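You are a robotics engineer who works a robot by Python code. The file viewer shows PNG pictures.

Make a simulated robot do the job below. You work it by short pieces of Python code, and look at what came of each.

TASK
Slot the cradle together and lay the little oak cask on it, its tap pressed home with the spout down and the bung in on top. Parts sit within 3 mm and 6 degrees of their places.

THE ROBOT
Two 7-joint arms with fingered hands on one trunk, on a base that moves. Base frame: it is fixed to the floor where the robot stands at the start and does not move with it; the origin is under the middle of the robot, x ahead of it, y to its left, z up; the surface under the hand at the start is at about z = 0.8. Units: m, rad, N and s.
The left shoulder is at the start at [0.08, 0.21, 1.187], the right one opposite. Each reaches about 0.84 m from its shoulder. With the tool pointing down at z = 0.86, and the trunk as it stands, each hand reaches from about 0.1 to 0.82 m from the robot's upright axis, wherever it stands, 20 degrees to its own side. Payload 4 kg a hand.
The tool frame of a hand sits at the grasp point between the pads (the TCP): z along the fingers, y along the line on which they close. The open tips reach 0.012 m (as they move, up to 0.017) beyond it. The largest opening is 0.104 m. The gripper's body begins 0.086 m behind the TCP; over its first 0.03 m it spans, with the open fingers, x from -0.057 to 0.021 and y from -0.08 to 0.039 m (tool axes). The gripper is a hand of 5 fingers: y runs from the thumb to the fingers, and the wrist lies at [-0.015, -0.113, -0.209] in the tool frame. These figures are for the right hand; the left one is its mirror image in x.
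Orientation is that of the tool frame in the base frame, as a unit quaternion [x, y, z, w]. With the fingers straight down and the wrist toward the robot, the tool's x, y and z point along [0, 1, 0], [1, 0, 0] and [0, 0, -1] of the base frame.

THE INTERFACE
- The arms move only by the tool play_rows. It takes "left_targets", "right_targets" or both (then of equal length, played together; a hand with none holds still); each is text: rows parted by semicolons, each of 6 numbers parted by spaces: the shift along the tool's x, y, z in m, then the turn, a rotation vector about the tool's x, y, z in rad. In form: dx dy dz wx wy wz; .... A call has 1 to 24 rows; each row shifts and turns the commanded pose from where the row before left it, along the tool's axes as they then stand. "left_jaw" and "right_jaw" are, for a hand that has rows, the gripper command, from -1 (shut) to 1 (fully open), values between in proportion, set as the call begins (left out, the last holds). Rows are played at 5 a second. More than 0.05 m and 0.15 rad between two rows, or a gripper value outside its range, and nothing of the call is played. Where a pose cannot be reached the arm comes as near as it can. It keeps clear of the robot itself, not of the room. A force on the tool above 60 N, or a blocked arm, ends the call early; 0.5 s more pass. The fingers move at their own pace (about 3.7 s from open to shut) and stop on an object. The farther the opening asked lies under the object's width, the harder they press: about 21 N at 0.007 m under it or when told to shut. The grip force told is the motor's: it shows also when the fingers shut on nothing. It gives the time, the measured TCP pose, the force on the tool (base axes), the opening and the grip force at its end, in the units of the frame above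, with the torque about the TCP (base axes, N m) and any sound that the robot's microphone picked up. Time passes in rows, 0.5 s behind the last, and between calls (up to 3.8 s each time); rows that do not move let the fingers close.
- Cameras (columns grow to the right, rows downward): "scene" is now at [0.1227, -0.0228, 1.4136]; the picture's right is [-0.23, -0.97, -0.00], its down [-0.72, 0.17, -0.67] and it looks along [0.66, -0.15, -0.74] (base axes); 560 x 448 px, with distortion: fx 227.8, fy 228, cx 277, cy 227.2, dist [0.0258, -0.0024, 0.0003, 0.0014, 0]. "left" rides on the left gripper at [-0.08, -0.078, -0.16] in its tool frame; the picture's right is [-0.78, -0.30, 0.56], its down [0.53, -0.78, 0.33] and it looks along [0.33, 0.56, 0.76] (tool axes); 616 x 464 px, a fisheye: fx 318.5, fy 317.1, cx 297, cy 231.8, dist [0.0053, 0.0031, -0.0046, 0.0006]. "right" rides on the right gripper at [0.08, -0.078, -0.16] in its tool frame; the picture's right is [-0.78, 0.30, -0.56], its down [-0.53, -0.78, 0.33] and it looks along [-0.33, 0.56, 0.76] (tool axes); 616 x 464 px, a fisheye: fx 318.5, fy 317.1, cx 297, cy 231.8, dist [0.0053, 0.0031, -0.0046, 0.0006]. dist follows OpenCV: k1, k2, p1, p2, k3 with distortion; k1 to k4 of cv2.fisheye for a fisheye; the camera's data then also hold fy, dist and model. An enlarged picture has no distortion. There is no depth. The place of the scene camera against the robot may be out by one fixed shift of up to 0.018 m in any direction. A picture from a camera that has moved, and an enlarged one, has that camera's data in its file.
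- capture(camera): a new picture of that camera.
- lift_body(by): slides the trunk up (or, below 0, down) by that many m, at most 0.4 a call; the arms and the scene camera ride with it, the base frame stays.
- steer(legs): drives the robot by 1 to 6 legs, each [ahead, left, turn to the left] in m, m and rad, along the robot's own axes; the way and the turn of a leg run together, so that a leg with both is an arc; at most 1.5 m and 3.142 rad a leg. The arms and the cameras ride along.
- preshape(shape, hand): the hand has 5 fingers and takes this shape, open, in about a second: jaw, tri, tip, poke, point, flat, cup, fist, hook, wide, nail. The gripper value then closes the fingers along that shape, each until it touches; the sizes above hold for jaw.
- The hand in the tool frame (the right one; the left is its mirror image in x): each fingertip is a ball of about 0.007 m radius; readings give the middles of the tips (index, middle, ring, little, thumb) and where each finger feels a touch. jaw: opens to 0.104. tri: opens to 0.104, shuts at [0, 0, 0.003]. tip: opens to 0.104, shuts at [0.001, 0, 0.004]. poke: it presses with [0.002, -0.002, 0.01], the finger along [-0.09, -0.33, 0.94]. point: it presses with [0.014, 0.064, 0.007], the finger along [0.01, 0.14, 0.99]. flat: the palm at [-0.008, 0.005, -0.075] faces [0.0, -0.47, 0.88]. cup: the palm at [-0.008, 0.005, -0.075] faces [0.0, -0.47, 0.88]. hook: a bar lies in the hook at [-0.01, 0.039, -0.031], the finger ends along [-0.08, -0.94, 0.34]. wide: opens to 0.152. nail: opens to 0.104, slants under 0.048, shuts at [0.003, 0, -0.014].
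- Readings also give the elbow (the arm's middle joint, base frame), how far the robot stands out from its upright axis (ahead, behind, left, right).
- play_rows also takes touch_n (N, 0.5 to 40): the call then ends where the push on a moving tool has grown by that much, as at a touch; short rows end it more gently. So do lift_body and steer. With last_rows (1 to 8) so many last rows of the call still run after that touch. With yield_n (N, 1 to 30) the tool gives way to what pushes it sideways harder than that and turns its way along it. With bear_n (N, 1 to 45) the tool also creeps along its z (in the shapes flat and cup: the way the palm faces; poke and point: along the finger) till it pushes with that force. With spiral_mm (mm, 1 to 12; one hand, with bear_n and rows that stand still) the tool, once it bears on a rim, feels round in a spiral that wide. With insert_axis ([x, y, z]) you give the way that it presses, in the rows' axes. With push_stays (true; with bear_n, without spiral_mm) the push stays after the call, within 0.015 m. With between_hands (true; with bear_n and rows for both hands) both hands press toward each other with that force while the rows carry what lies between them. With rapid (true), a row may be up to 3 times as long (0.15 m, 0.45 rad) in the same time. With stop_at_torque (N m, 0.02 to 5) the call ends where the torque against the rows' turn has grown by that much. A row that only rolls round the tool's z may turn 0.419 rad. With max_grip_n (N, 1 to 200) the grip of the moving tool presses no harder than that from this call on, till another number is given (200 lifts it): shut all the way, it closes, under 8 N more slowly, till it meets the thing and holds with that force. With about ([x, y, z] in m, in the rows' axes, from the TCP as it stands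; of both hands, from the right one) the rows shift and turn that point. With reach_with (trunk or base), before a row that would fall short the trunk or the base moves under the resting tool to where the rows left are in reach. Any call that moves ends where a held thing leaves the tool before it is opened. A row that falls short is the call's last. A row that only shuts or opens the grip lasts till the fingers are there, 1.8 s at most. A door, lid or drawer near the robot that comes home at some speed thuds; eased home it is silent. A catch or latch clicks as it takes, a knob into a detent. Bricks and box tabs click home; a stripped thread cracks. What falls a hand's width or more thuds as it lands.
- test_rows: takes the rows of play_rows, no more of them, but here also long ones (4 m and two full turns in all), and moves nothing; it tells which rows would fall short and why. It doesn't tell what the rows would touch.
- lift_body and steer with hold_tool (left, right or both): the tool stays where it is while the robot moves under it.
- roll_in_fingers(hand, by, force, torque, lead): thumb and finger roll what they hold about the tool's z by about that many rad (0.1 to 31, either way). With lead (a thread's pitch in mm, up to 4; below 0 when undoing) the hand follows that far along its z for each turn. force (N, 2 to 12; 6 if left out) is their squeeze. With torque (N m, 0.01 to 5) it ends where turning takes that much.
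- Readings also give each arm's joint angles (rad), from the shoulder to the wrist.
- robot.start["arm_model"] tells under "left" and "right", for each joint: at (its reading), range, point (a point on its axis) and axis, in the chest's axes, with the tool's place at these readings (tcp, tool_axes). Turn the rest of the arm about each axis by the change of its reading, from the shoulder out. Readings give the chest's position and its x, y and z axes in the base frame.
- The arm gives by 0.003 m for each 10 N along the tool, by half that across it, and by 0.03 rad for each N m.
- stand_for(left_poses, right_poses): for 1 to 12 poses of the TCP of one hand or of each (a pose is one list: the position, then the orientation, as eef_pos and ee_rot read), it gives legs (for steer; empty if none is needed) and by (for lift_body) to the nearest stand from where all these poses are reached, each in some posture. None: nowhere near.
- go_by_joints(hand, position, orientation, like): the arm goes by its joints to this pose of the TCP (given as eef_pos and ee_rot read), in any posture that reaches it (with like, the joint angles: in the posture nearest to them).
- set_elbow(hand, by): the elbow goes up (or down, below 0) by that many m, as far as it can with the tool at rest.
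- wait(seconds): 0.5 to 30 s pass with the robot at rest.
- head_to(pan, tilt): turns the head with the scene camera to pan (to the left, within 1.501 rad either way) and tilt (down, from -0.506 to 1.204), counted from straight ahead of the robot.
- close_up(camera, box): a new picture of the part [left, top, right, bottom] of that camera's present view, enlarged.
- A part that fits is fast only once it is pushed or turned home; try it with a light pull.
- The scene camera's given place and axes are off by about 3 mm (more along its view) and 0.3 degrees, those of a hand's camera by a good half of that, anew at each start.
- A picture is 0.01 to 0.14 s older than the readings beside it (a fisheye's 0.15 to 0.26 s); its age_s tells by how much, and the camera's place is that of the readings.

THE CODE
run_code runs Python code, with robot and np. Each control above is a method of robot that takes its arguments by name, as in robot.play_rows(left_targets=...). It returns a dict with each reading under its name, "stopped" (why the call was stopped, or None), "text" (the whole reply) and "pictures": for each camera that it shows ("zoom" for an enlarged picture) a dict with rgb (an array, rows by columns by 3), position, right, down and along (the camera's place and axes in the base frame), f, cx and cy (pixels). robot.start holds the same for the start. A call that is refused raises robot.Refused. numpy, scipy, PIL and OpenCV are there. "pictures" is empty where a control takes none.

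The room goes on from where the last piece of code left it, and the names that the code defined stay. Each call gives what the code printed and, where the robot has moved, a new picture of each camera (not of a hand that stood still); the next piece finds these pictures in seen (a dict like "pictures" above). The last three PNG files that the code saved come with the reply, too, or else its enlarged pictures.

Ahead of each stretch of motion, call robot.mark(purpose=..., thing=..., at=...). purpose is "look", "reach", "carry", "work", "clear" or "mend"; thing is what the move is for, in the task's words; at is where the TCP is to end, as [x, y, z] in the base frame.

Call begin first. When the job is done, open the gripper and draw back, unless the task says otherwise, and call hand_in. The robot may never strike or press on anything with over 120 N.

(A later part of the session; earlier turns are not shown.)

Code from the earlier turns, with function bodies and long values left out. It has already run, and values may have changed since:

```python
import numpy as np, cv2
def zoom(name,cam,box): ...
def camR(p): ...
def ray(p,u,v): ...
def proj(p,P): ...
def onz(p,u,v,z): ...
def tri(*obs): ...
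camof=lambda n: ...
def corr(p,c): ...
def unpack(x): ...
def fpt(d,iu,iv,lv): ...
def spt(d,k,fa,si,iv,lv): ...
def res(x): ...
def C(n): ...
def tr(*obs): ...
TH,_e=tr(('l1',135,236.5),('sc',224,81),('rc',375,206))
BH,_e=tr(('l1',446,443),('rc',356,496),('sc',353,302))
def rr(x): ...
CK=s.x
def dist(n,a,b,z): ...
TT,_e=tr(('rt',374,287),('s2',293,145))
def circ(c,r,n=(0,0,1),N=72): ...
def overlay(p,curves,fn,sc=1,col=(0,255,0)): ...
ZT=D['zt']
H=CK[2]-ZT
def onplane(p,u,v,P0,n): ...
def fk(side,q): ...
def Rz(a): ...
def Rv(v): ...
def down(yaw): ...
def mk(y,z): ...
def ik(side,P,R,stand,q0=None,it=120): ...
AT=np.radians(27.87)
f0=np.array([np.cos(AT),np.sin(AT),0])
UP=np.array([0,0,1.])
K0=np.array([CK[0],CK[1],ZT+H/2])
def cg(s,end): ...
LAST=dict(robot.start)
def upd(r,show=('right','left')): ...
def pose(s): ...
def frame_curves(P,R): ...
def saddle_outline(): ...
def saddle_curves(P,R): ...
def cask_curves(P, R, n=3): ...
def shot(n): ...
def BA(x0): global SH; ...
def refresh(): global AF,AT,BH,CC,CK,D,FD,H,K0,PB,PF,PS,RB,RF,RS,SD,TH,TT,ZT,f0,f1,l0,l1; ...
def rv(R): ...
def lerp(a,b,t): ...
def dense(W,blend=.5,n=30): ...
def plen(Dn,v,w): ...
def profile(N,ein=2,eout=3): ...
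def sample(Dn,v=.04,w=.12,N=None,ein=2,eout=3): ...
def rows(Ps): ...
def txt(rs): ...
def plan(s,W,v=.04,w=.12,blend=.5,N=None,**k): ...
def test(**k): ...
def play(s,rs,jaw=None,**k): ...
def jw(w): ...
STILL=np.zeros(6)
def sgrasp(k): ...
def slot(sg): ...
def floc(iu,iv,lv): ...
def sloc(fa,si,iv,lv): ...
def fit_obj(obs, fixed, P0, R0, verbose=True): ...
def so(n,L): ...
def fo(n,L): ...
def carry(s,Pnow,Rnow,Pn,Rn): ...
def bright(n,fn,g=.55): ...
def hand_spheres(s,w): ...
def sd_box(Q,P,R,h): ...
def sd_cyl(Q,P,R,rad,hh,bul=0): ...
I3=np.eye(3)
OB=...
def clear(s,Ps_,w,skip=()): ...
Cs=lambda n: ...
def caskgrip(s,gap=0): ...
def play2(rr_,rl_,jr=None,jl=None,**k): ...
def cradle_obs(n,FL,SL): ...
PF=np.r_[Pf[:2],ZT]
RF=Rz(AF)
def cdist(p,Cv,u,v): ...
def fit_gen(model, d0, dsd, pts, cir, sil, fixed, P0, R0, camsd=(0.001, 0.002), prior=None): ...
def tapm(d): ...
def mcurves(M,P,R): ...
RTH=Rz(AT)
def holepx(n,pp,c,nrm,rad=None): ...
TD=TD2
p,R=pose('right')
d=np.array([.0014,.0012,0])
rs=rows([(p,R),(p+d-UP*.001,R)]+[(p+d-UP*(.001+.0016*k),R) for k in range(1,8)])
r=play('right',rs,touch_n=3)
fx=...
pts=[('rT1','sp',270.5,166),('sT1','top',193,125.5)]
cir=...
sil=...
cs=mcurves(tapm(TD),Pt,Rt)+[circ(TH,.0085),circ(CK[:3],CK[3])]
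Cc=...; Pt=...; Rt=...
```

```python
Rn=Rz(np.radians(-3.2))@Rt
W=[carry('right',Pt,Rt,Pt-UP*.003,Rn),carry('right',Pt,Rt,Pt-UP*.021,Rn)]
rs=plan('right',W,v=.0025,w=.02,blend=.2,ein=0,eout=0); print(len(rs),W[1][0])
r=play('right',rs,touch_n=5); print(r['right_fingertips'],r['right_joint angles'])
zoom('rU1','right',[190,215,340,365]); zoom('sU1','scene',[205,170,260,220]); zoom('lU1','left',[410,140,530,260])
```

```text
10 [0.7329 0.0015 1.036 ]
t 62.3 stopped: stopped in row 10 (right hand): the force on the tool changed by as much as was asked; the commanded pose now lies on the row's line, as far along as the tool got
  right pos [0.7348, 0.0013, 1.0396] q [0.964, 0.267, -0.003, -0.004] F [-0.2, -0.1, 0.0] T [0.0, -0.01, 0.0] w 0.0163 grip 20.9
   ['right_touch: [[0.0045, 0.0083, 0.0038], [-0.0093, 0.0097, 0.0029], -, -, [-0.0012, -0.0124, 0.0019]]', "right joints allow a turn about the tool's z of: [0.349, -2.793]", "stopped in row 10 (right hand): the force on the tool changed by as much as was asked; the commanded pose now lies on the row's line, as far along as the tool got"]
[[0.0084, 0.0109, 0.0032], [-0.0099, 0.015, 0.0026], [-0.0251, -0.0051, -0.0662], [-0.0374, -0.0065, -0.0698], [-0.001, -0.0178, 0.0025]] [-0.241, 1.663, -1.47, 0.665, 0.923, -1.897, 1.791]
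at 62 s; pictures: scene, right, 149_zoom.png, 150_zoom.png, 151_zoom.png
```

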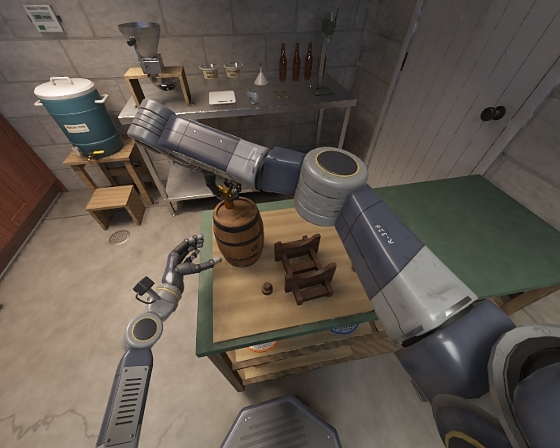

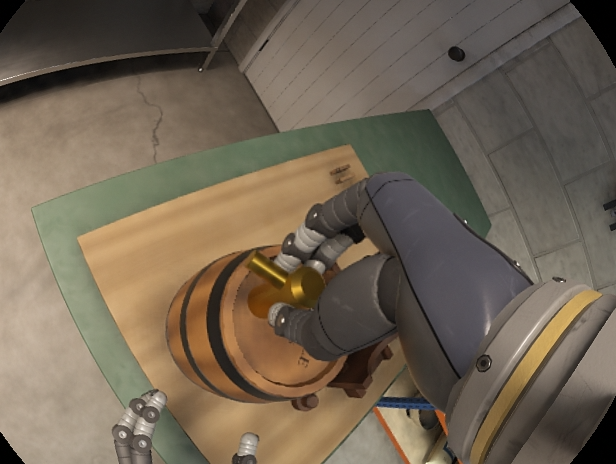

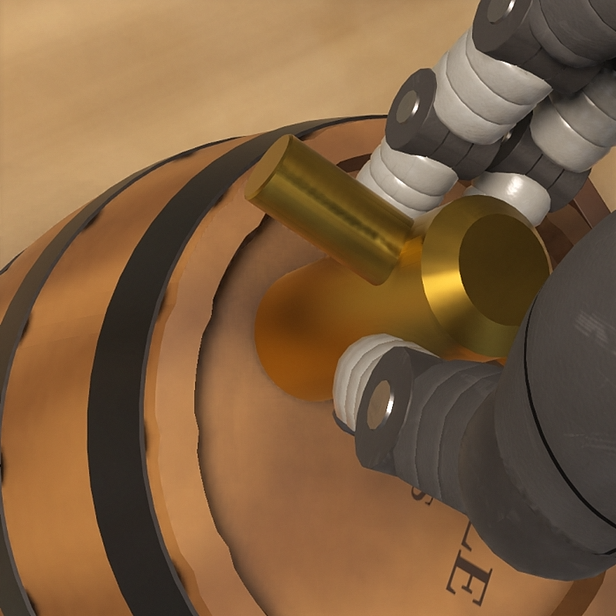

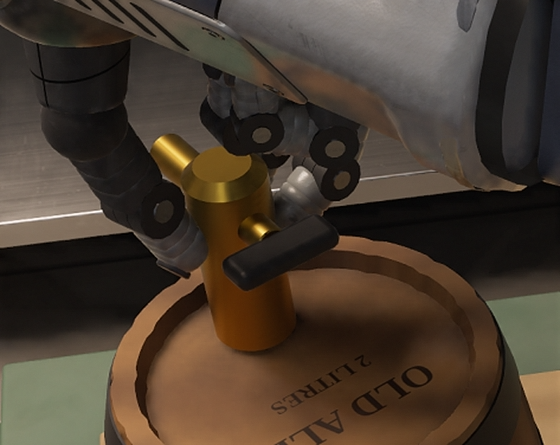

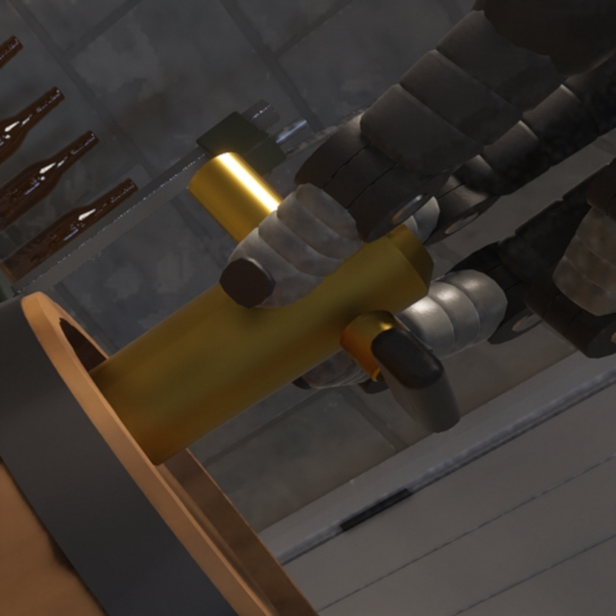

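```python
pts=[('rU1','sp',267.5,168),('sU1','top',222,164)]
cir=[('sU1','sh',221,342),('sU1','sh',250,352),('sU1','sh',285,341),('sU1','sh',297,322),('rU1','sh',254,332),('rU1','sh',266,290),('rU1','sh',277,385),('rU1','sh',311,401),
('rU1','cham',421,264),('rU1','cham',476,195),('rU1','cham',445,331),('rU1','cham',496,358),('rU1','top',459,262),('rU1','top',500,214),('rU1','top',510,325)]
sil=[('rU1','sp',350,176),('rU1','sp',310,244),('lU1','sh',150,330),('lU1','sh',240,412),('lU1','sh',100,364),('lU1','sh',180,451)]
Pt,Rt,TD2,Cc=fit_gen(tapm,TD,np.array([.0002,.0003,.0001,.0001,.0002,.0003]),pts,cir,sil,[],TH,RTH,camsd=(.0007,.001))
print('shoulder rel hole',Pt-TH,'rot',np.degrees(rv(Rt@RTH.T)))
for (a,b,z) in [((228,258),(312,216),.052),((250,291),(336,246),.045)]:
    A=onz(Cc['sU1'],*a,Pt[2]+z); B=onz(Cc['sU1'],*b,Pt[2]+z); print(np.degrees(np.arctan2(*(B-A)[1::-1]))+90-np.degrees(AT))
cs=mcurves(tapm(TD),Pt,Rt)+[circ(CK[:3],CK[3])]
overlay(Cc['rU1'],cs,'o1.png');overlay(Cc['sU1'],cs,'o2.png');overlay(Cc['lU1'],cs,'o3.png')
```

```text
res [ 0.3  0.5  0.2  0.9  0.3  0.5  0.5  0.4 -0.2  0.6 -0.2  0.1  0.  -0.4  0.4  0.4 -1.  -0.9 -2.   1.3  2.3 -0.7 -0.9 -0.2 -0.2] 
sd [0.6193 0.5692 0.8651 3.452  3.0682 6.7713 0.1919 0.3    0.1    0.0635 0.1643 0.2832] {'lU': array([ 0.0001,  0.0003, -0.0002, -0.0001,  0.0001,  0.0001]), 'rU': array([ 0.    ,  0.    ,  0.0003, -0.    ,  0.0001, -0.0001]), 'sU': array([-0.0005, -0.0004,  0.    ,  0.0006, -0.0006,  0.0001])}
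shoulder rel hole [0.0005 0.001  0.002 ] rot [-0.1735  0.3149  1.3113]
-0.40609608803688246
0.3413001137027152
at 62 s; pictures: o1.png, o2.png, o3.png
```

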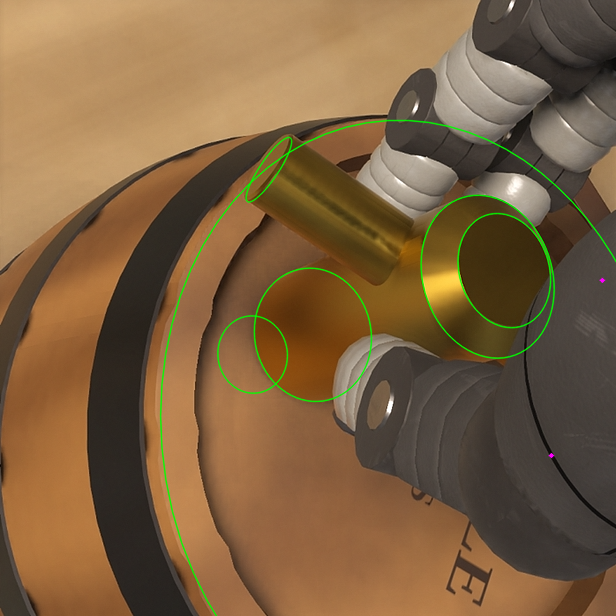

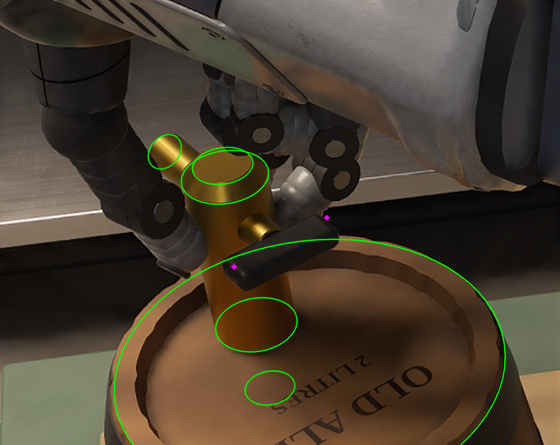

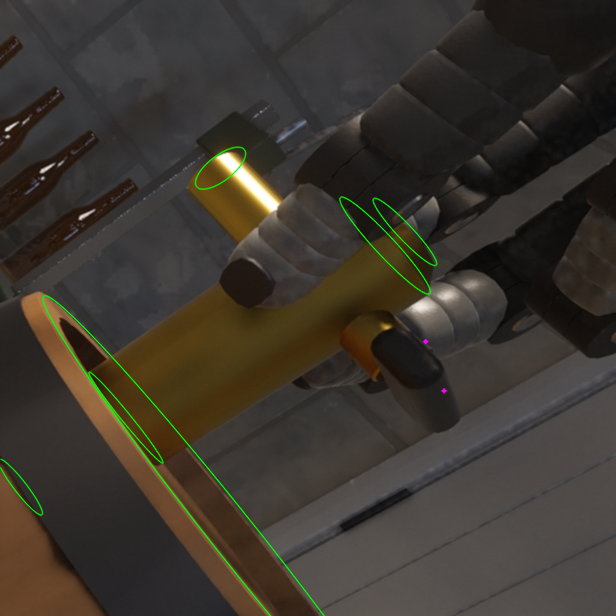

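```python
p,R=pose('right'); zU=p[2]
robot.mark(purpose='work',thing='tap, pressed home',at=(p-UP*.002).round(4).tolist())
r=play('right',[STILL]*9,bear_n=22); print(r['right_fingertips'],r['right_joint angles'])
zoom('rV1','right',[190,215,340,365]); zoom('sV1','scene',[205,170,260,220]); zoom('lV1','left',[410,140,530,260])
```

```text
t 64.3 stopped: None
  right pos [0.7341, -0.0015, 1.0365] q [0.964, 0.267, 0.0, -0.001] F [-1.9, -1.1, 19.8] T [-0.02, 0.04, 0.04] w 0.0154 grip 21.2
   ['left_mean force: [0.15, -0.15, -0.14]', 'right_mean force: [-1.02, -0.82, 16.58]', 'right_touch: [[0.0062, 0.0081, 0.0024], [-0.0087, 0.01, 0.0027], -, -, [-0.0009, -0.0135, 0.0015]]', "right joints allow a turn about the tool's z of: [0.349, -2.967]", 'heard: snap']
[[0.0092, 0.0096, 0.0023], [-0.0089, 0.0135, 0.0027], [-0.0251, -0.0051, -0.0662], [-0.0374, -0.0065, -0.0698], [0.0, -0.0186, 0.0019]] [-0.241, 1.653, -1.468, 0.663, 0.909, -1.888, 1.794]
at 64 s; pictures: scene, right, 154_zoom.png, 155_zoom.png, 156_zoom.png
```

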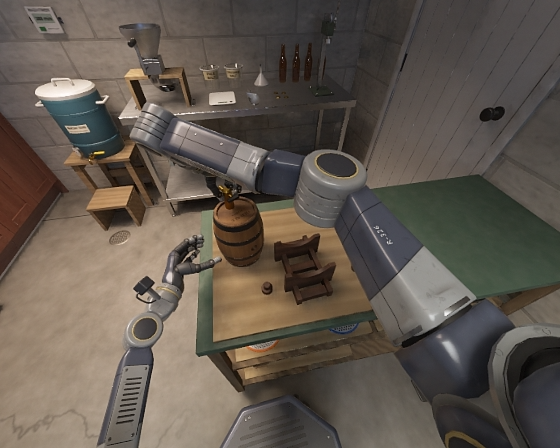

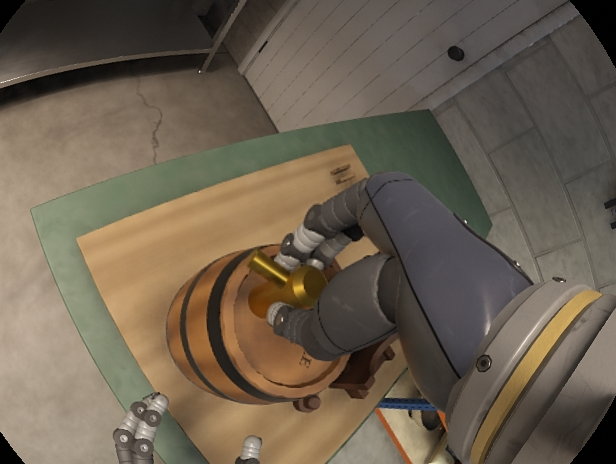

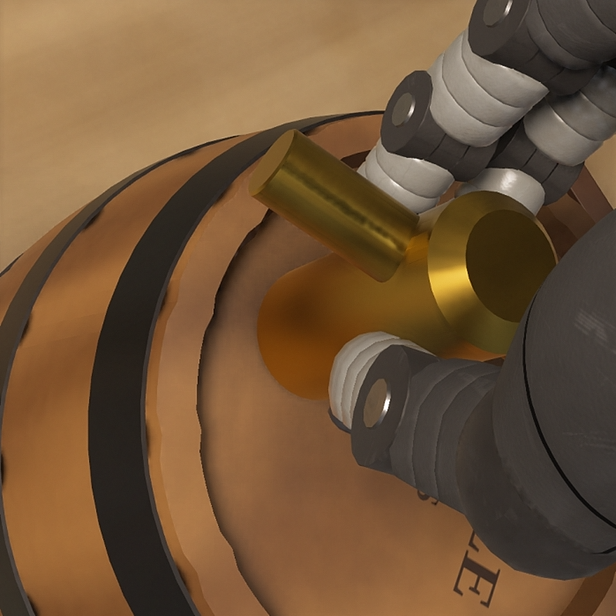

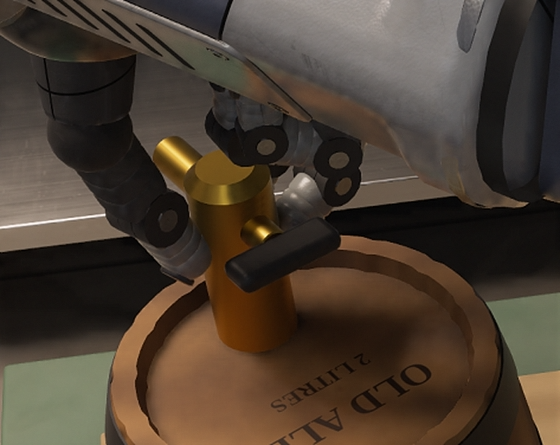

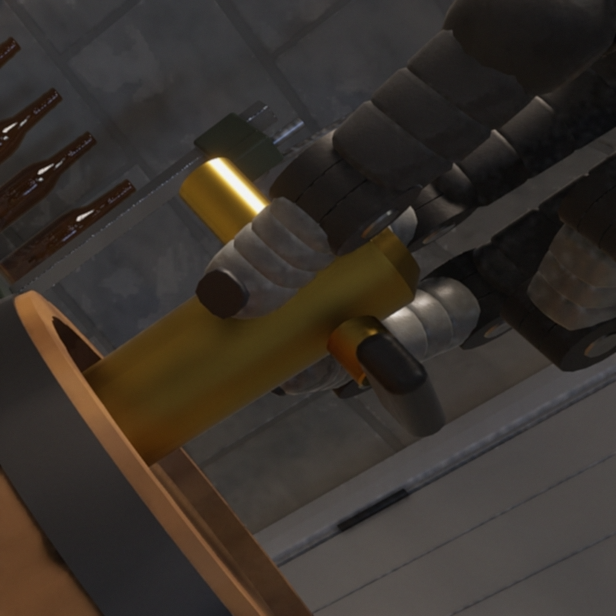

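```python
r=upd(robot.wait(seconds=0.5),('right',))
p,R=pose('right')
robot.mark(purpose='work',thing='tap, light pull to check it',at=(p+UP*.003).round(4).tolist())
rs=rows([(p+UP*.0008*k,R) for k in range(9)])
r=play('right',rs,touch_n=3.5); print(r['right_fingertips'])
zoom('lW1','left',[410,140,530,260])
```

```text
t 64.8 stopped: None
  right pos [0.7341, -0.0015, 1.0365] q [0.964, 0.267, 0.0, -0.001] F [-2.6, -0.5, 19.6] T [-0.01, 0.08, -0.04] w 0.0154 grip 20.9
t 65.8 stopped: stopped in row 2 (right hand): the force on the tool changed by as much as was asked; the commanded pose now lies on the row's line, as far along as the tool got
  right pos [0.7347, 0.001, 1.0384] q [0.964, 0.266, -0.001, -0.002] F [-2.4, -1.3, 1.0] T [-0.02, -0.01, 0.01] w 0.0143 grip 21.0
   ['right_touch: [[0.0058, 0.0079, 0.0044], [-0.0084, 0.0112, 0.0032], -, -, [-0.0012, -0.0128, 0.0019]]', "right joints allow a turn about the tool's z of: [0.349, -2.793]", "stopped in row 2 (right hand): the force on the tool changed by as much as was asked; the commanded pose now lies on the row's line, as far along as the tool got"]
[[0.0089, 0.0112, 0.0036], [-0.0088, 0.0138, 0.004], [-0.0251, -0.0051, -0.0662], [-0.0374, -0.0065, -0.0698], [0.0, -0.0186, 0.0019]]
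at 66 s; pictures: scene, 160_zoom.png
```

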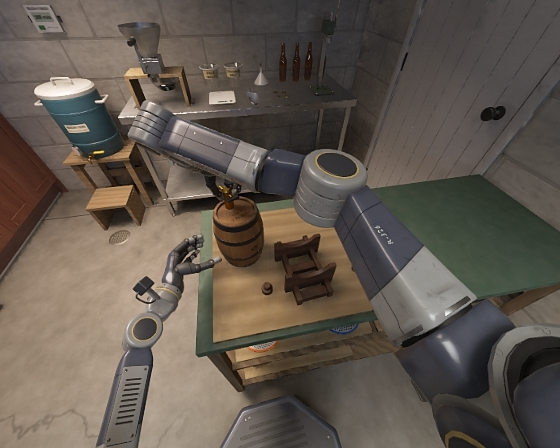

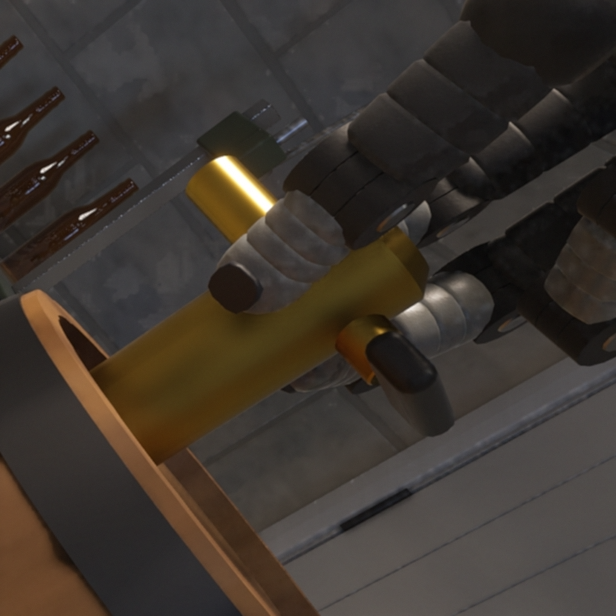

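```python
p,R=pose('right')
rs=rows([(p+UP*.0007*k,R) for k in range(4)])+[STILL]*2
r=play('right',rs); print(r['right_fingertips'])
zoom('lW2','left',[410,140,530,260]); zoom('sW2','scene',[205,170,260,220])
```

```text
t 66.8 stopped: None
  right pos [0.7346, -0.0, 1.0387] q [0.964, 0.266, -0.001, -0.005] F [-2.2, -1.3, -1.3] T [-0.04, -0.01, 0.01] w 0.0142 grip 21.2
   ['left_mean force: [-0.1, -0.07, -0.2]', 'right_mean force: [-2.54, -1.2, -1.44]', 'right_touch: [[0.0063, 0.0077, 0.0045], [-0.0077, 0.0104, 0.0042], -, -, [-0.0005, -0.0128, 0.0016]]', "right joints allow a turn about the tool's z of: [0.349, -2.793]"]
[[0.0089, 0.0112, 0.0036], [-0.0088, 0.0138, 0.004], [-0.0251, -0.0051, -0.0662], [-0.0374, -0.0065, -0.0698], [-0.0001, -0.018, 0.0027]]
at 67 s; pictures: scene, 163_zoom.png, 164_zoom.png
```

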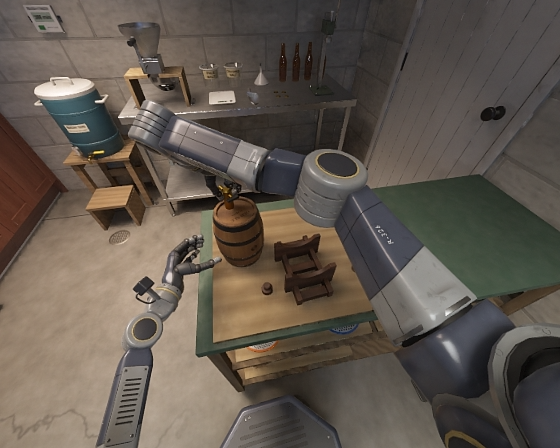

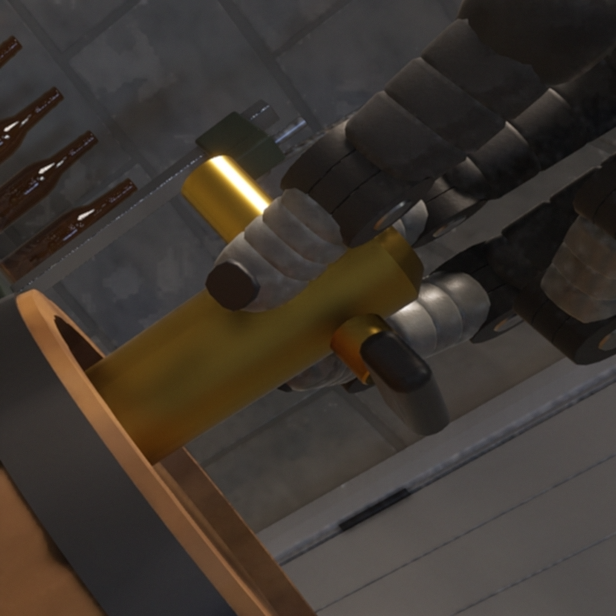

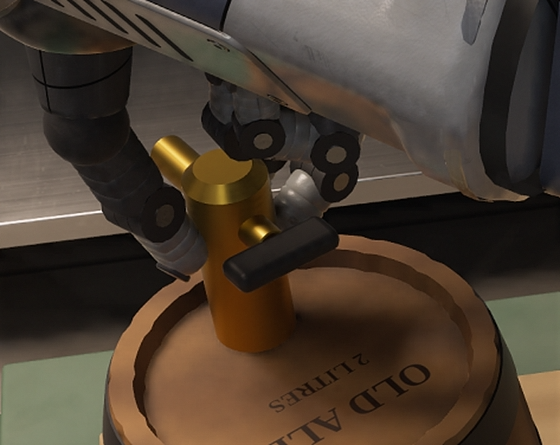

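```python
p,R=pose('right')
rs=rows([(p+(UP*.0008-np.array([.0003,.0001,0]))*k,R) for k in range(4)])+[STILL]*2
r=play('right',rs); print(r['right_fingertips'])
zoom('lW3','left',[410,140,530,260]); zoom('sW3','scene',[205,170,260,220])
```

```text
t 67.9 stopped: None
  right pos [0.7345, 0.001, 1.0399] q [0.963, 0.268, 0.001, -0.004] F [-1.0, -1.2, -9.4] T [-0.09, -0.07, 0.06] w 0.0132 grip 20.6
   ['left_mean force: [0.15, 0.05, -0.27]', 'right_mean force: [-0.51, -0.41, -8.98]', 'right_touch: [[0.005, 0.0075, 0.0048], [-0.0094, 0.0103, 0.0057], -, -, [-0.0011, -0.0131, 0.0035]]', "right joints allow a turn about the tool's z of: [0.349, -2.967]"]
[[0.0089, 0.0112, 0.0036], [-0.01, 0.0146, 0.0044], [-0.0251, -0.0051, -0.0662], [-0.0374, -0.0065, -0.0698], [-0.0014, -0.0181, 0.0031]]
at 68 s; pictures: scene, 167_zoom.png, 168_zoom.png
```

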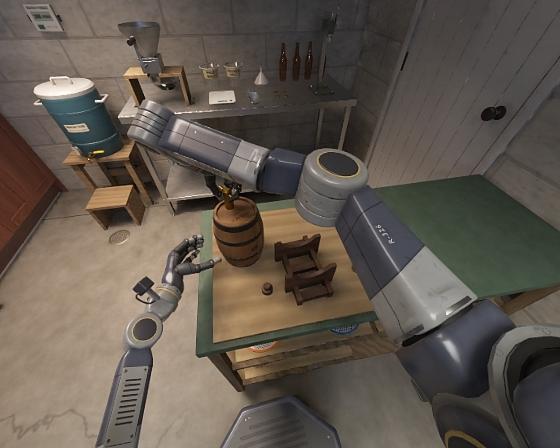

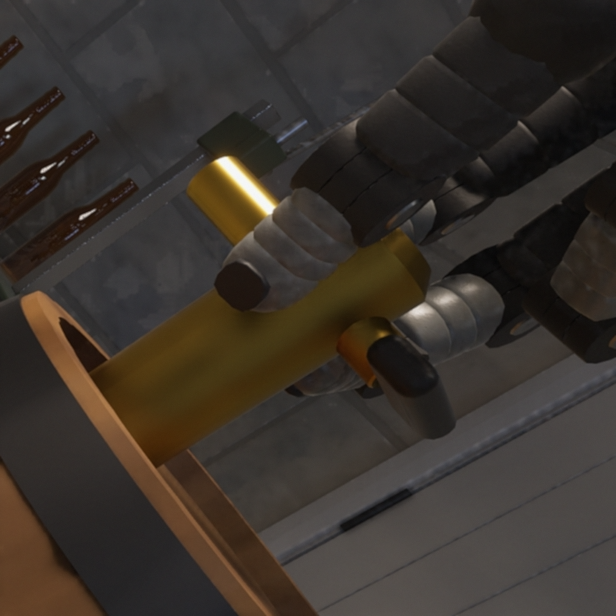

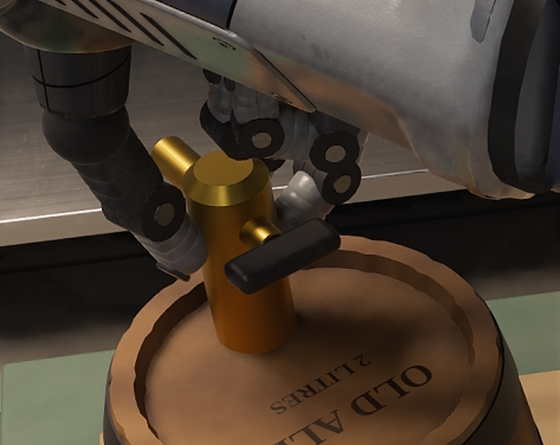

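```python
OB['tap']=lambda Q:np.minimum(sd_cyl(Q,TH+UP*.03,I3,.0125,.031),sd_box(Q,TH+UP*.047,RTH,np.array([.036,.006,.006])))
OB['holder']=lambda Q:sd_cyl(Q,np.r_[TT[:2],ZT+.015],I3,.017,.015)
p,R=pose('right'); Rp=caskgrip('right',.035); Rp=(Rp[0]+UP*.02,Rp[1])
mid=(np.array([.775,-.15,1.07]),lerp((p,R),Rp,.6)[1])
DR=dense([(p,R),(p+UP*.06,R),mid,Rp],[(.4,.3),.5]); PR=sample(DR,.035,.13); print(len(PR)-1)
clear('right',PR,.08)
t=test(right=rows(PR))
# carry plan
def caskpose(u,P0,R0,P1,R1,lift=.075):
    pass
KR0=Rz(AT); KR1=RF@Rv([0,np.pi/2,0]); K1=PF+UP*.120
def hands(Pk,Rk):
    dR=Rk@KR0.T; return {s:(Pk+dR@(caskgrip(s)[0]-K0),dR@caskgrip(s)[1]) for s in ('left','right')}
KW=[(K0,KR0),(K0+UP*.11,KR0),(K1+UP*.075,KR1),(K1,KR1)]
KD=dense(KW,[(.5,.2),(.2,.6)]); KP_=sample(KD,.03,.12); print(len(KP_))
HS=[hands(*k) for k in KP_]
for s in ('left','right'): clear(s,[h[s] for h in HS],.085,('cask','tap'))
pl,Rl=pose('left')
sub=HS[::2]+[HS[-1]]
t=test(right=rows([PR[0],PR[4],PR[10],PR[15],Rp]+[h['right'] for h in sub]),left=rows([(pl,Rl)]*5+[h['left'] for h in sub]))
# cask surface clearance
Sf=np.vstack([circ([0,0,H/2*t],.0705-.012*t*t,N=24) for t in np.linspace(-1,1,9)]+[np.array([[.029+.036,0,.135],[.029,0,.15]])])
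for k in ['sadF','sadN','table','bung']: print(k,[round(float(OB[k](Sf@R_.T+P_).min()),3) for P_,R_ in KP_])
q=LAST['right_joint angles']
for P_,R_ in PR[::3]+[h['right'] for h in HS[::3]]:
    q,e,mg,W_=ik('right',P_,R_,(.12,0,0,1.187),q,40); print(round(e,4),q.round(2),W_[3].round(2),W_[5].round(2))
```

```text
19
right {'cask': (0.026, 0, 5), 'tap': (0.024, 0, 22)}
right hand would fall short: row 19 (row 19: joint 4 at its end (1 is at the shoulder); short by 0.005 m and 0.035 rad; the last pose is in reach with the trunk moved by -0.05 m; with reach_with the robot looks for a place from which the rows are in reach)
right fingertips at the last pose, as now bent (base frame): [[0.759, -0.093, 0.951], [0.764, -0.094, 0.932], [0.78, -0.166, 0.927], [0.781, -0.172, 0.915], [0.735, -0.109, 0.941]]
22
left {'table': (0.056, 21, 2), 'frame': (0.035, 21, 0), 'sadF': (0.021, 20, 1), 'sadN': (0.016, 20, 15), 'bung': (0.022, 21, 17)}
right {'table': (0.056, 21, 2), 'frame': (0.035, 21, 0), 'sadF': (0.021, 20, 1), 'sadN': (0.016, 20, 15), 'holder': (0.04, 21, 17)}
right hand would fall short: row 4 (row 4: joint 4 at its end (1 is at the shoulder); short by 0.005 m and 0.035 rad; another posture of the arm reaches the last pose; with reach_with the robot looks for a place from which the rows are in reach)
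left fingertips at the last pose, as now bent (base frame): [[0.615, -0.125, 0.886], [0.598, -0.124, 0.886], [0.582, -0.118, 0.885], [0.569, -0.104, 0.888], [0.609, -0.124, 0.98]]
right fingertips at the last pose, as now bent (base frame): [[0.623, -0.241, 0.925], [0.604, -0.244, 0.921], [0.602, -0.316, 0.94], [0.59, -0.322, 0.942], [0.613, -0.244, 0.954]]
sadF [0.036, 0.036, 0.038, 0.042, 0.041, 0.034, 0.034, 0.031, 0.024, 0.013, 0.01, 0.024, 0.031, 0.038, 0.044, 0.048, 0.048, 0.039, 0.014, 0.002, 0.002, 0.002]
sadN [0.116, 0.116, 0.117, 0.12, 0.119, 0.103, 0.089, 0.078, 0.073, 0.075, 0.073, 0.067, 0.055, 0.039, 0.029, 0.03, 0.037, 0.035, 0.014, 0.002, 0.002, 0.002]
table [0.0, 0.01, 0.029, 0.057, 0.083, 0.096, 0.096, 0.093, 0.091, 0.09, 0.09, 0.092, 0.095, 0.1, 0.105, 0.112, 0.118, 0.115, 0.093, 0.072, 0.057, 0.05]
bung [0.076, 0.078, 0.081, 0.087, 0.094, 0.097, 0.099, 0.103, 0.103, 0.096, 0.085, 0.077, 0.075, 0.078, 0.086, 0.098, 0.107, 0.11, 0.097, 0.082, 0.073, 0.068]
0.0 [-0.23  1.75 -1.76  0.69  1.22 -1.8   1.85] [ 0.49 -0.16  1.25] [0.66 0.09 1.25]
0.0001 [-0.12  1.87 -1.7   0.8   1.29 -1.78  1.8 ] [ 0.48 -0.19  1.28] [0.65 0.05 1.31]
0.0 [ 0.32  1.71 -1.35  1.19  1.19 -1.54  1.66] [ 0.47 -0.32  1.23] [ 0.64 -0.08  1.3 ]
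0.0 [ 0.59  1.47 -1.16  1.27  1.28 -1.28  1.28] [ 0.43 -0.39  1.15] [ 0.65 -0.21  1.26]
0.0 [ 0.66  1.24 -1.01  1.11  1.56 -1.16  0.71] [ 0.41 -0.39  1.08] [ 0.68 -0.31  1.18]
0.0 [ 0.54  1.07 -0.81  0.75  1.86 -1.27  0.1 ] [ 0.41 -0.35  1.03] [ 0.71 -0.34  1.07]
0.0226 [ 0.24  1.2  -0.53  0.03  1.96 -1.58 -0.48] [ 0.46 -0.28  1.06] [ 0.74 -0.33  0.98]
0.0 [ 0.22  1.07 -0.46  0.13  1.9  -1.52 -0.46] [ 0.44 -0.27  1.03] [ 0.73 -0.31  0.93]
0.0 [ 0.31  1.01 -0.5   0.47  1.9  -1.48 -0.21] [ 0.43 -0.29  1.01] [ 0.73 -0.31  0.99]
0.0 [ 0.5   0.99 -0.66  0.8   1.88 -1.45  0.28] [ 0.4  -0.34  1.01] [ 0.7  -0.34  1.06]
0.0 [ 0.69  1.02 -0.88  0.95  1.91 -1.48  0.65] [ 0.38 -0.38  1.02] [ 0.67 -0.37  1.08]
0.0 [ 0.86  1.11 -1.1   1.02  2.01 -1.52  0.97] [ 0.36 -0.42  1.05] [ 0.65 -0.4   1.09]
0.0 [ 0.97  1.25 -1.31  1.04  2.14 -1.6   1.22] [ 0.34 -0.45  1.09] [ 0.64 -0.43  1.11]
0.0 [ 1.02  1.31 -1.51  0.99  2.23 -1.68  1.37] [ 0.33 -0.47  1.11] [ 0.63 -0.46  1.09]
0.0 [ 1.    1.25 -1.55  0.92  2.19 -1.65  1.29] [ 0.33 -0.46  1.09] [ 0.63 -0.46  1.05]
at 68 s; pictures: scene
```

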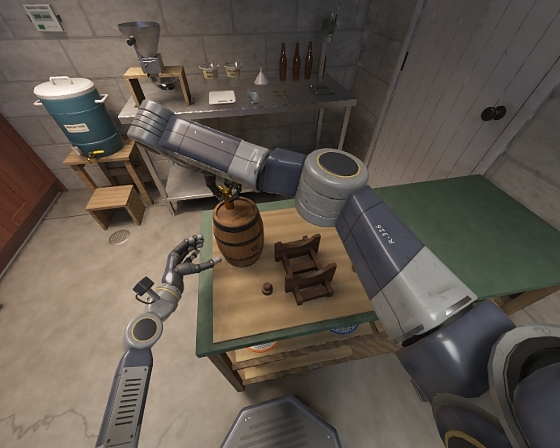

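```python
p,R=pose('right'); Rp=caskgrip('right',.028); Rp=(Rp[0]+UP*.065,Rp[1])
def pr():
    p,R=pose('right'); mid=(np.array([.765,-.13,1.09]),lerp((p,R),Rp,.65)[1])
    return sample(dense([(p,R),(p+UP*.06,R),mid,Rp],[(.4,.3),.5]),.035,.13)
PR=pr(); clear('right',PR,.06); t=test(right=rows(PR))
if 'every row' in t['text']:
    robot.mark(purpose='clear',thing='tap',at=(p+UP*.05).round(4).tolist())
    r=play('right',rows([(p,R),(p-UP*.002,R)])+[STILL]*4,jaw=jw(.08))
    robot.mark(purpose='reach',thing='cask',at=caskgrip('right')[0].round(4).tolist())
    r=play('right',rows(pr())); print(Rp[0],r['right_joint angles'],r['right_elbow'])
    if not r['stopped']:
        r=upd(robot.steer(legs=[[-.004,-.04,.2]],hold_tool='both')); print(r['text'])
```

```text
right {'cask': (0.025, 19, 5), 'tap': (0.016, 0, 21)}
every row is in reach
right fingertips at the last pose, as now bent (base frame): [[0.756, -0.087, 0.996], [0.761, -0.088, 0.977], [0.777, -0.16, 0.972], [0.778, -0.166, 0.96], [0.731, -0.103, 0.986]]
t 69.4 stopped: None
  right pos [0.7334, 0.0022, 1.0394] q [0.964, 0.266, 0.001, -0.005] F [0.3, 0.8, -0.8] T [0.02, 0.01, -0.05] w 0.0791 grip 0.0
   ['left_mean force: [-0.09, 0.06, 0.18]', 'right_mean force: [0.44, -0.09, -0.64]', "right joints allow a turn about the tool's z of: [0.349, -2.967]"]
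t 74.2 stopped: None
  right pos [0.7499, -0.0995, 0.9851] q [0.389, 0.647, 0.338, -0.562] F [0.6, 0.3, 0.2] T [-0.03, -0.01, -0.02] w 0.0798 grip 0.0
   ["right joints allow a turn about the tool's z of: [1.047, -0.175]"]
[ 0.7488 -0.0969  0.9855] [0.305, 1.134, -0.55, 0.284, 1.965, -1.543, -0.278] [0.4513, -0.2997, 1.0434]
t 76.5 stopped: None
  right pos [0.7498, -0.1005, 0.9849] q [0.392, 0.646, 0.337, -0.562] F [-1.1, -0.3, 0.1] T [-0.02, -0.04, 0.0] w 0.0798 grip 0.1
  left pos [0.6591, 0.0743, 0.9203] q [0.391, 0.645, -0.34, 0.561] F [0.2, 0.6, -0.2] T [-0.03, 0.0, 0.0] w 0.0779 grip 0.1
clock: 76.5
left_eef_pos: [0.6591, 0.0743, 0.9203]
left_ee_rot: [0.391, 0.645, -0.34, 0.561]
left_contact_force: [0.2, 0.6, -0.2]
left_torque: [-0.03, 0.0, 0.0]
left_gripper_width: 0.0779
left_finger_force: 0.1
left_shape: jaw
left_fingertips: [[-0.0066, 0.0465, 0.0045], [0.0104, 0.0469, 0.0039], [0.0267, 0.0483, 0.0009], [0.0421, 0.0444, -0.0126], [0.0005, -0.0478, 0.0035]]
left_joint angles: [-1.016, 0.154, 1.023, 1.59, 1.136, -0.682, 0.215]
left_elbow: [0.1712, 0.1431, 0.8864]
right_eef_pos: [0.7498, -0.1005, 0.9849]
right_ee_rot: [0.392, 0.646, 0.337, -0.562]
right_contact_force: [-1.1, -0.3, 0.1]
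right_torque: [-0.02, -0.04, 0.0]
right_gripper_width: 0.0798
right_finger_force: 0.1
right_shape: tri
right_fingertips: [[0.009, 0.0465, 0.0046], [-0.0088, 0.0477, 0.0047], [-0.0249, -0.0068, -0.0548], [-0.0361, -0.0081, -0.0624], [0.0002, -0.0485, 0.0035]]
right_joint angles: [0.62, 0.92, -0.597, 0.728, 1.918, -1.443, -0.086]
right_elbow: [0.4433, -0.335, 0.9884]
trunk travel left (down, up): [-0.56, 0.28]
robot x, y, heading: [0.1205, -0.0405, 0.194]
stands out: [0.686, 0.27, 0.298, 0.463]
chest position: [0.1238, -0.0417, 1.1852]
chest axes: [[0.9808, 0.195, -0.0026], [-0.195, 0.9808, 0.0007], [0.0027, -0.0002, 1.0]]
head pan, tilt: [-0.232, 0.829]
at 77 s; pictures: scene, right, left
```

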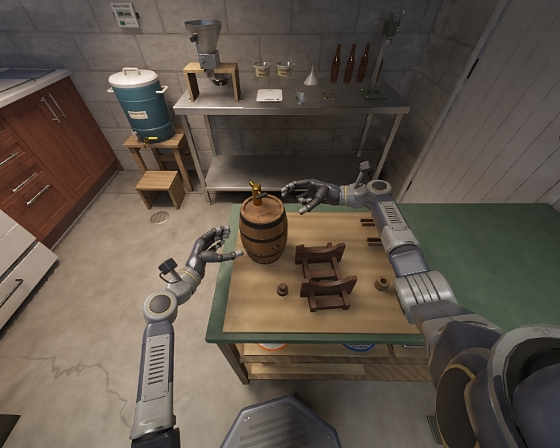

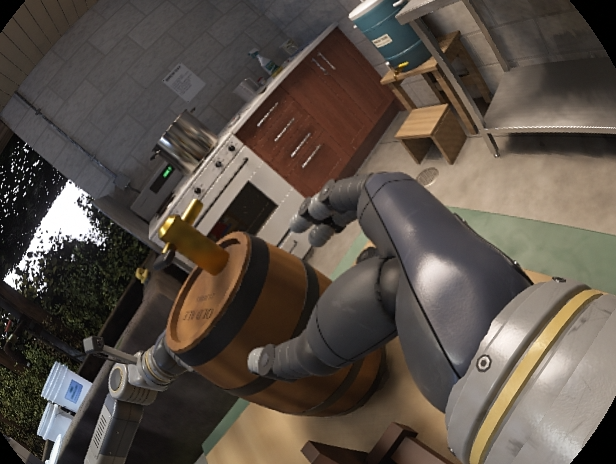

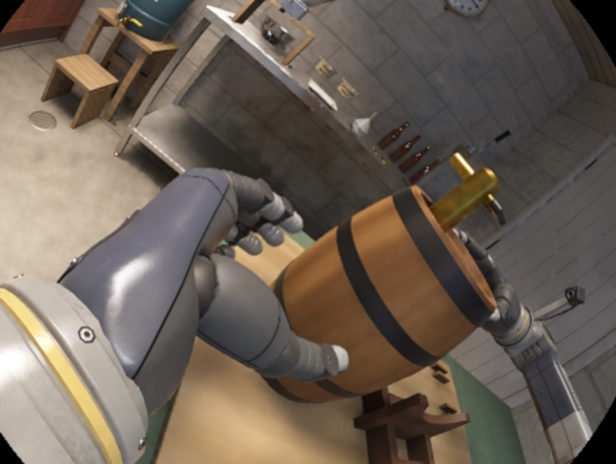

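```python
def cask_curves(P,R,n=3):
    cs=[circ([0,0,H/2*t],.0708-(.0708-CK[3])*t*t) for t in np.linspace(-1,1,n)]+[circ([-.0701,0,0],.0108,(1,0,0))]
    return [c@R.T+P for c in cs]+mcurves({k:v for k,v in tapm(TD).items() if k in('top','cham','sh','sp')},P+R@[.0289,0,H/2-.0058],R)
def cradle_curves(): return saddle_curves(slot(-1),RF)+saddle_curves(slot(1),RF)+frame_curves(PF,RF)
zoom('sX1','scene',[230,172,365,315]); zoom('rX1','right',[145,185,315,375]); zoom('lX1','left',[380,140,560,340])
overlay(C('sX1'),cask_curves(K0,KR0)+cradle_curves(),'o1.png',2);overlay(C('rX1'),cask_curves(K0,KR0),'o2.png',2);overlay(C('lX1'),cask_curves(K0,KR0),'o3.png',1)
holepx('rI3',[(202,290),(220,243),(280,221),(350,238),(410,283),(432,345),(405,400),(345,419),(270,396),(220,346)],BH,-f0)
```

```text
rI3 hole [ 0.0003 -0.0006 -0.003 ] 0.010466097471546705
at 77 s; pictures: o1.png, o2.png, o3.png
```

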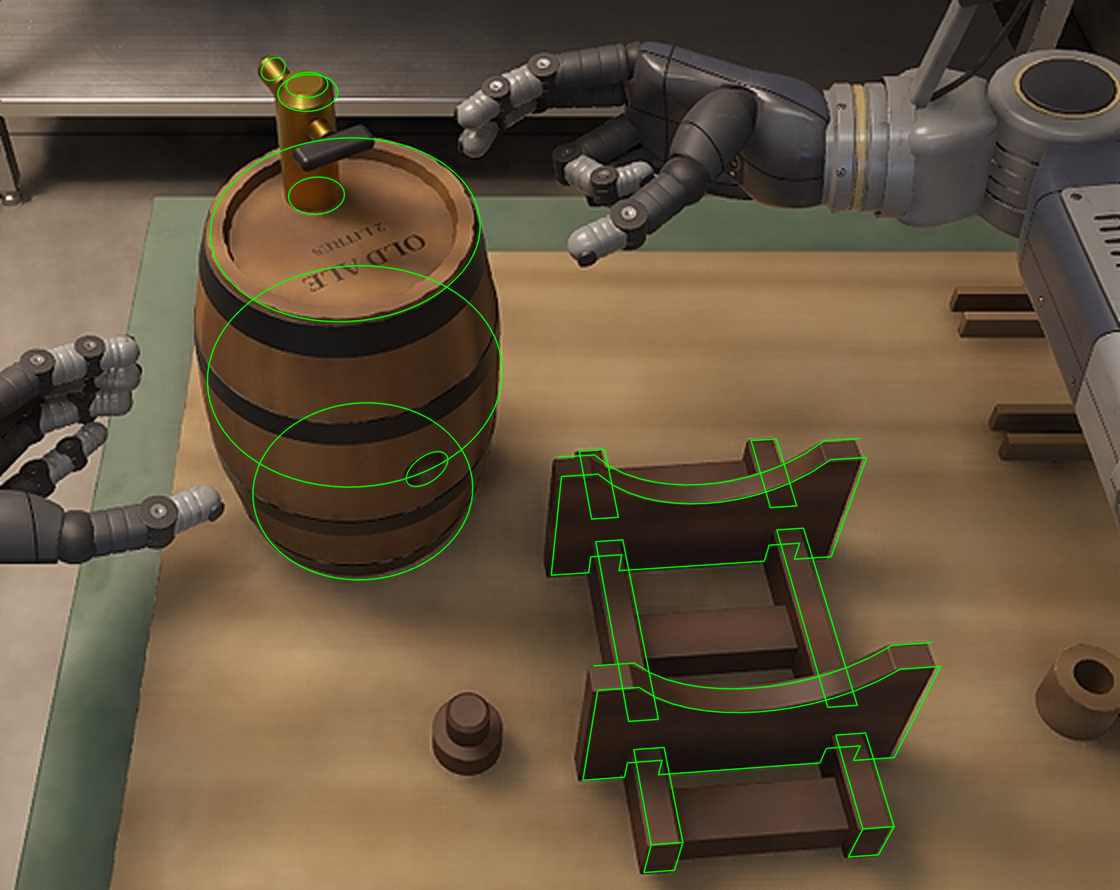

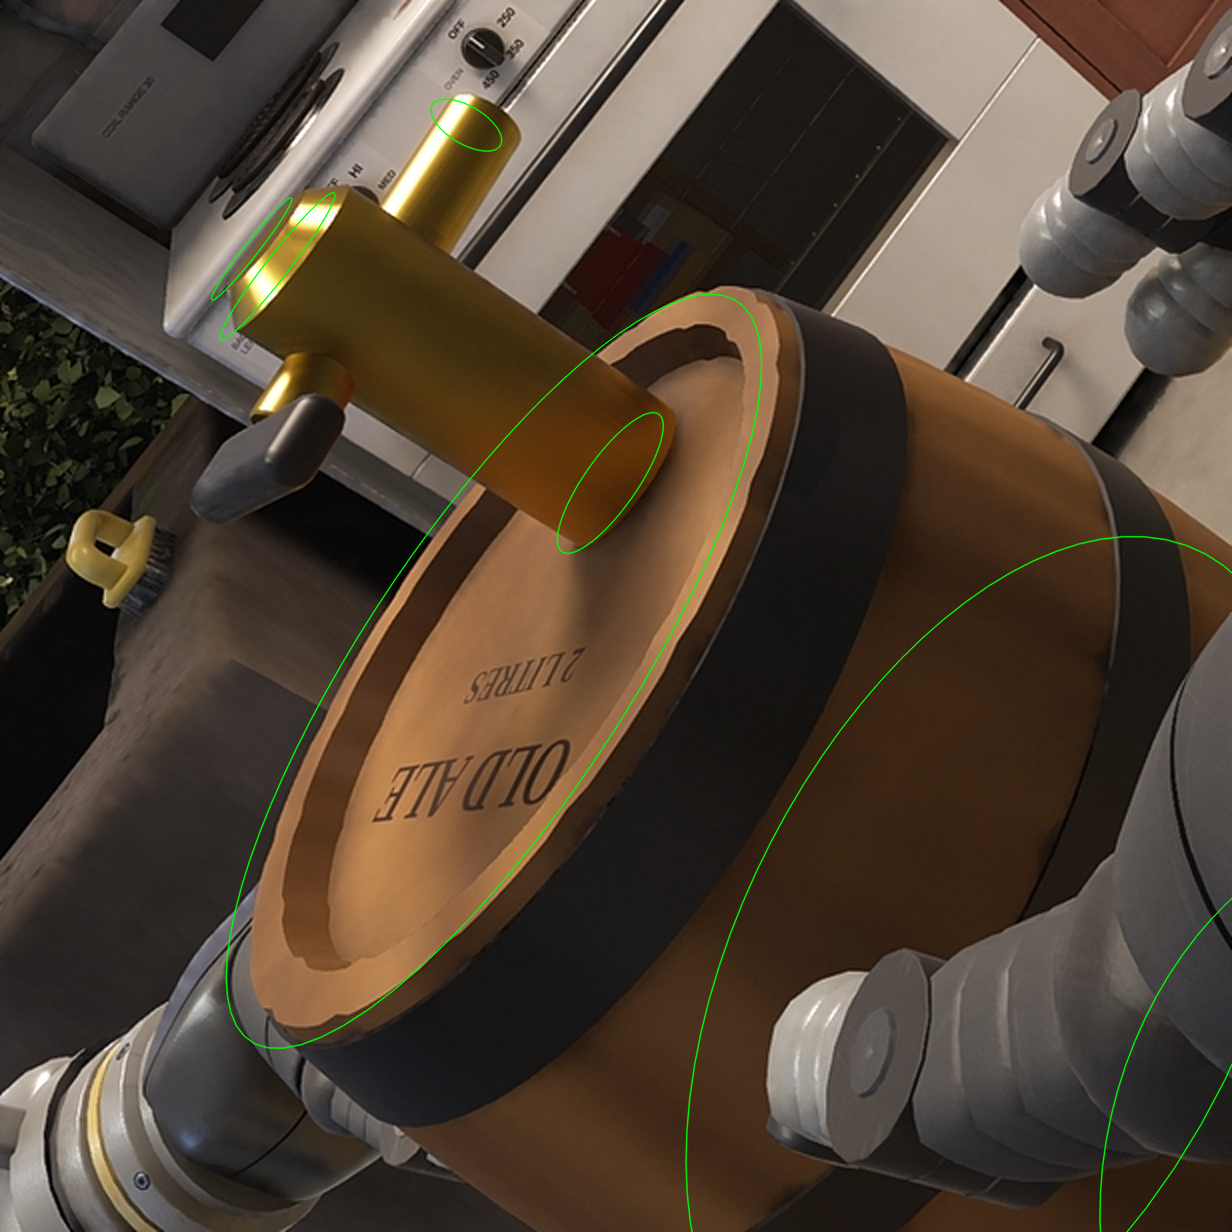

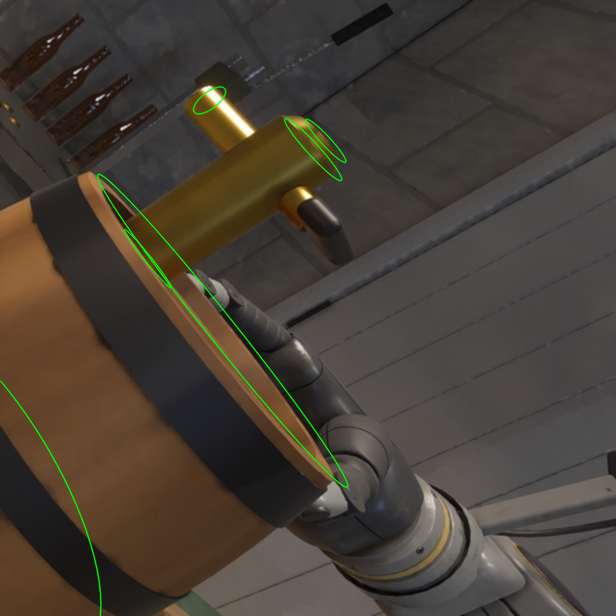

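```python
GL=caskgrip('left',.004); GR=caskgrip('right',.004)
p,R=pose('right'); pl,Rl=pose('left')
PR=sample(dense([(p,R),caskgrip('right',.025),GR]),.018,.1); N=len(PR)-1; PL=sample(dense([(pl,Rl),GL]),N=N); print(N)
clear('right',PR,.08); clear('left',PL,.08)
KW=[(K0,KR0),(K0+UP*.125,KR0),(K1+UP*.085,KR1),(K1,KR1)]
KP_=sample(dense(KW,[(.5,.2),(.2,.6)]),.03,.12); HS=[hands(*k) for k in KP_]
t=test(right=rows([(p,R),GR]+[h['right'] for h in HS[1:]]),left=rows([(pl,Rl),GL]+[h['left'] for h in HS[1:]]))
if 'every row' in t['text']:
    robot.mark(purpose='reach',thing='cask (both hands)',at=caskgrip('right')[0].round(4).tolist())
    r=play2(rows(PR),rows(PL)); print(GR[0],GL[0],r['right_joint angles'],r['right_elbow'])
    zoom('sY1','scene',[190,172,420,315])
```

```text
7
right {'table': (0.058, 6, 19), 'cask': (0.002, 7, 0), 'frame': (0.05, 7, 27), 'sadF': (0.039, 7, 20)}
left {'table': (0.058, 5, 19), 'cask': (0.002, 7, 0)}
every row is in reach
left fingertips at the last pose, as now bent (base frame): [[0.616, -0.124, 0.887], [0.599, -0.122, 0.887], [0.583, -0.117, 0.886], [0.57, -0.102, 0.889], [0.61, -0.122, 0.981]]
right fingertips at the last pose, as now bent (base frame): [[0.624, -0.241, 0.887], [0.606, -0.244, 0.887], [0.601, -0.305, 0.941], [0.591, -0.314, 0.942], [0.615, -0.244, 0.982]]
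t 78.4 stopped: None
  right pos [0.7373, -0.0766, 0.9205] q [0.392, 0.646, 0.337, -0.562] F [-0.4, -0.3, -0.1] T [0.03, 0.01, -0.01] w 0.0798 grip 0.1
  left pos [0.6739, 0.0456, 0.9208] q [0.39, 0.646, -0.34, 0.561] F [1.1, 1.6, 0.9] T [0.0, -0.03, 0.05] w 0.078 grip 0.1
   ['left_touch: [[-0.0062, 0.0447, 0.0087], -, -, -, -]', "left joints allow a turn about the tool's z of: [2.618, -2.094]", "right joints allow a turn about the tool's z of: [1.571, -0.349]", 'chest position: [0.1238, -0.0415, 1.1852]']
[ 0.7377 -0.0757  0.9205] [0.6743 0.0446 0.9205] [0.555, 0.833, -0.574, 0.641, 1.899, -1.412, -0.237] [0.4301, -0.3143, 0.9713]
at 78 s; pictures: scene, right, left, 183_zoom.png
```

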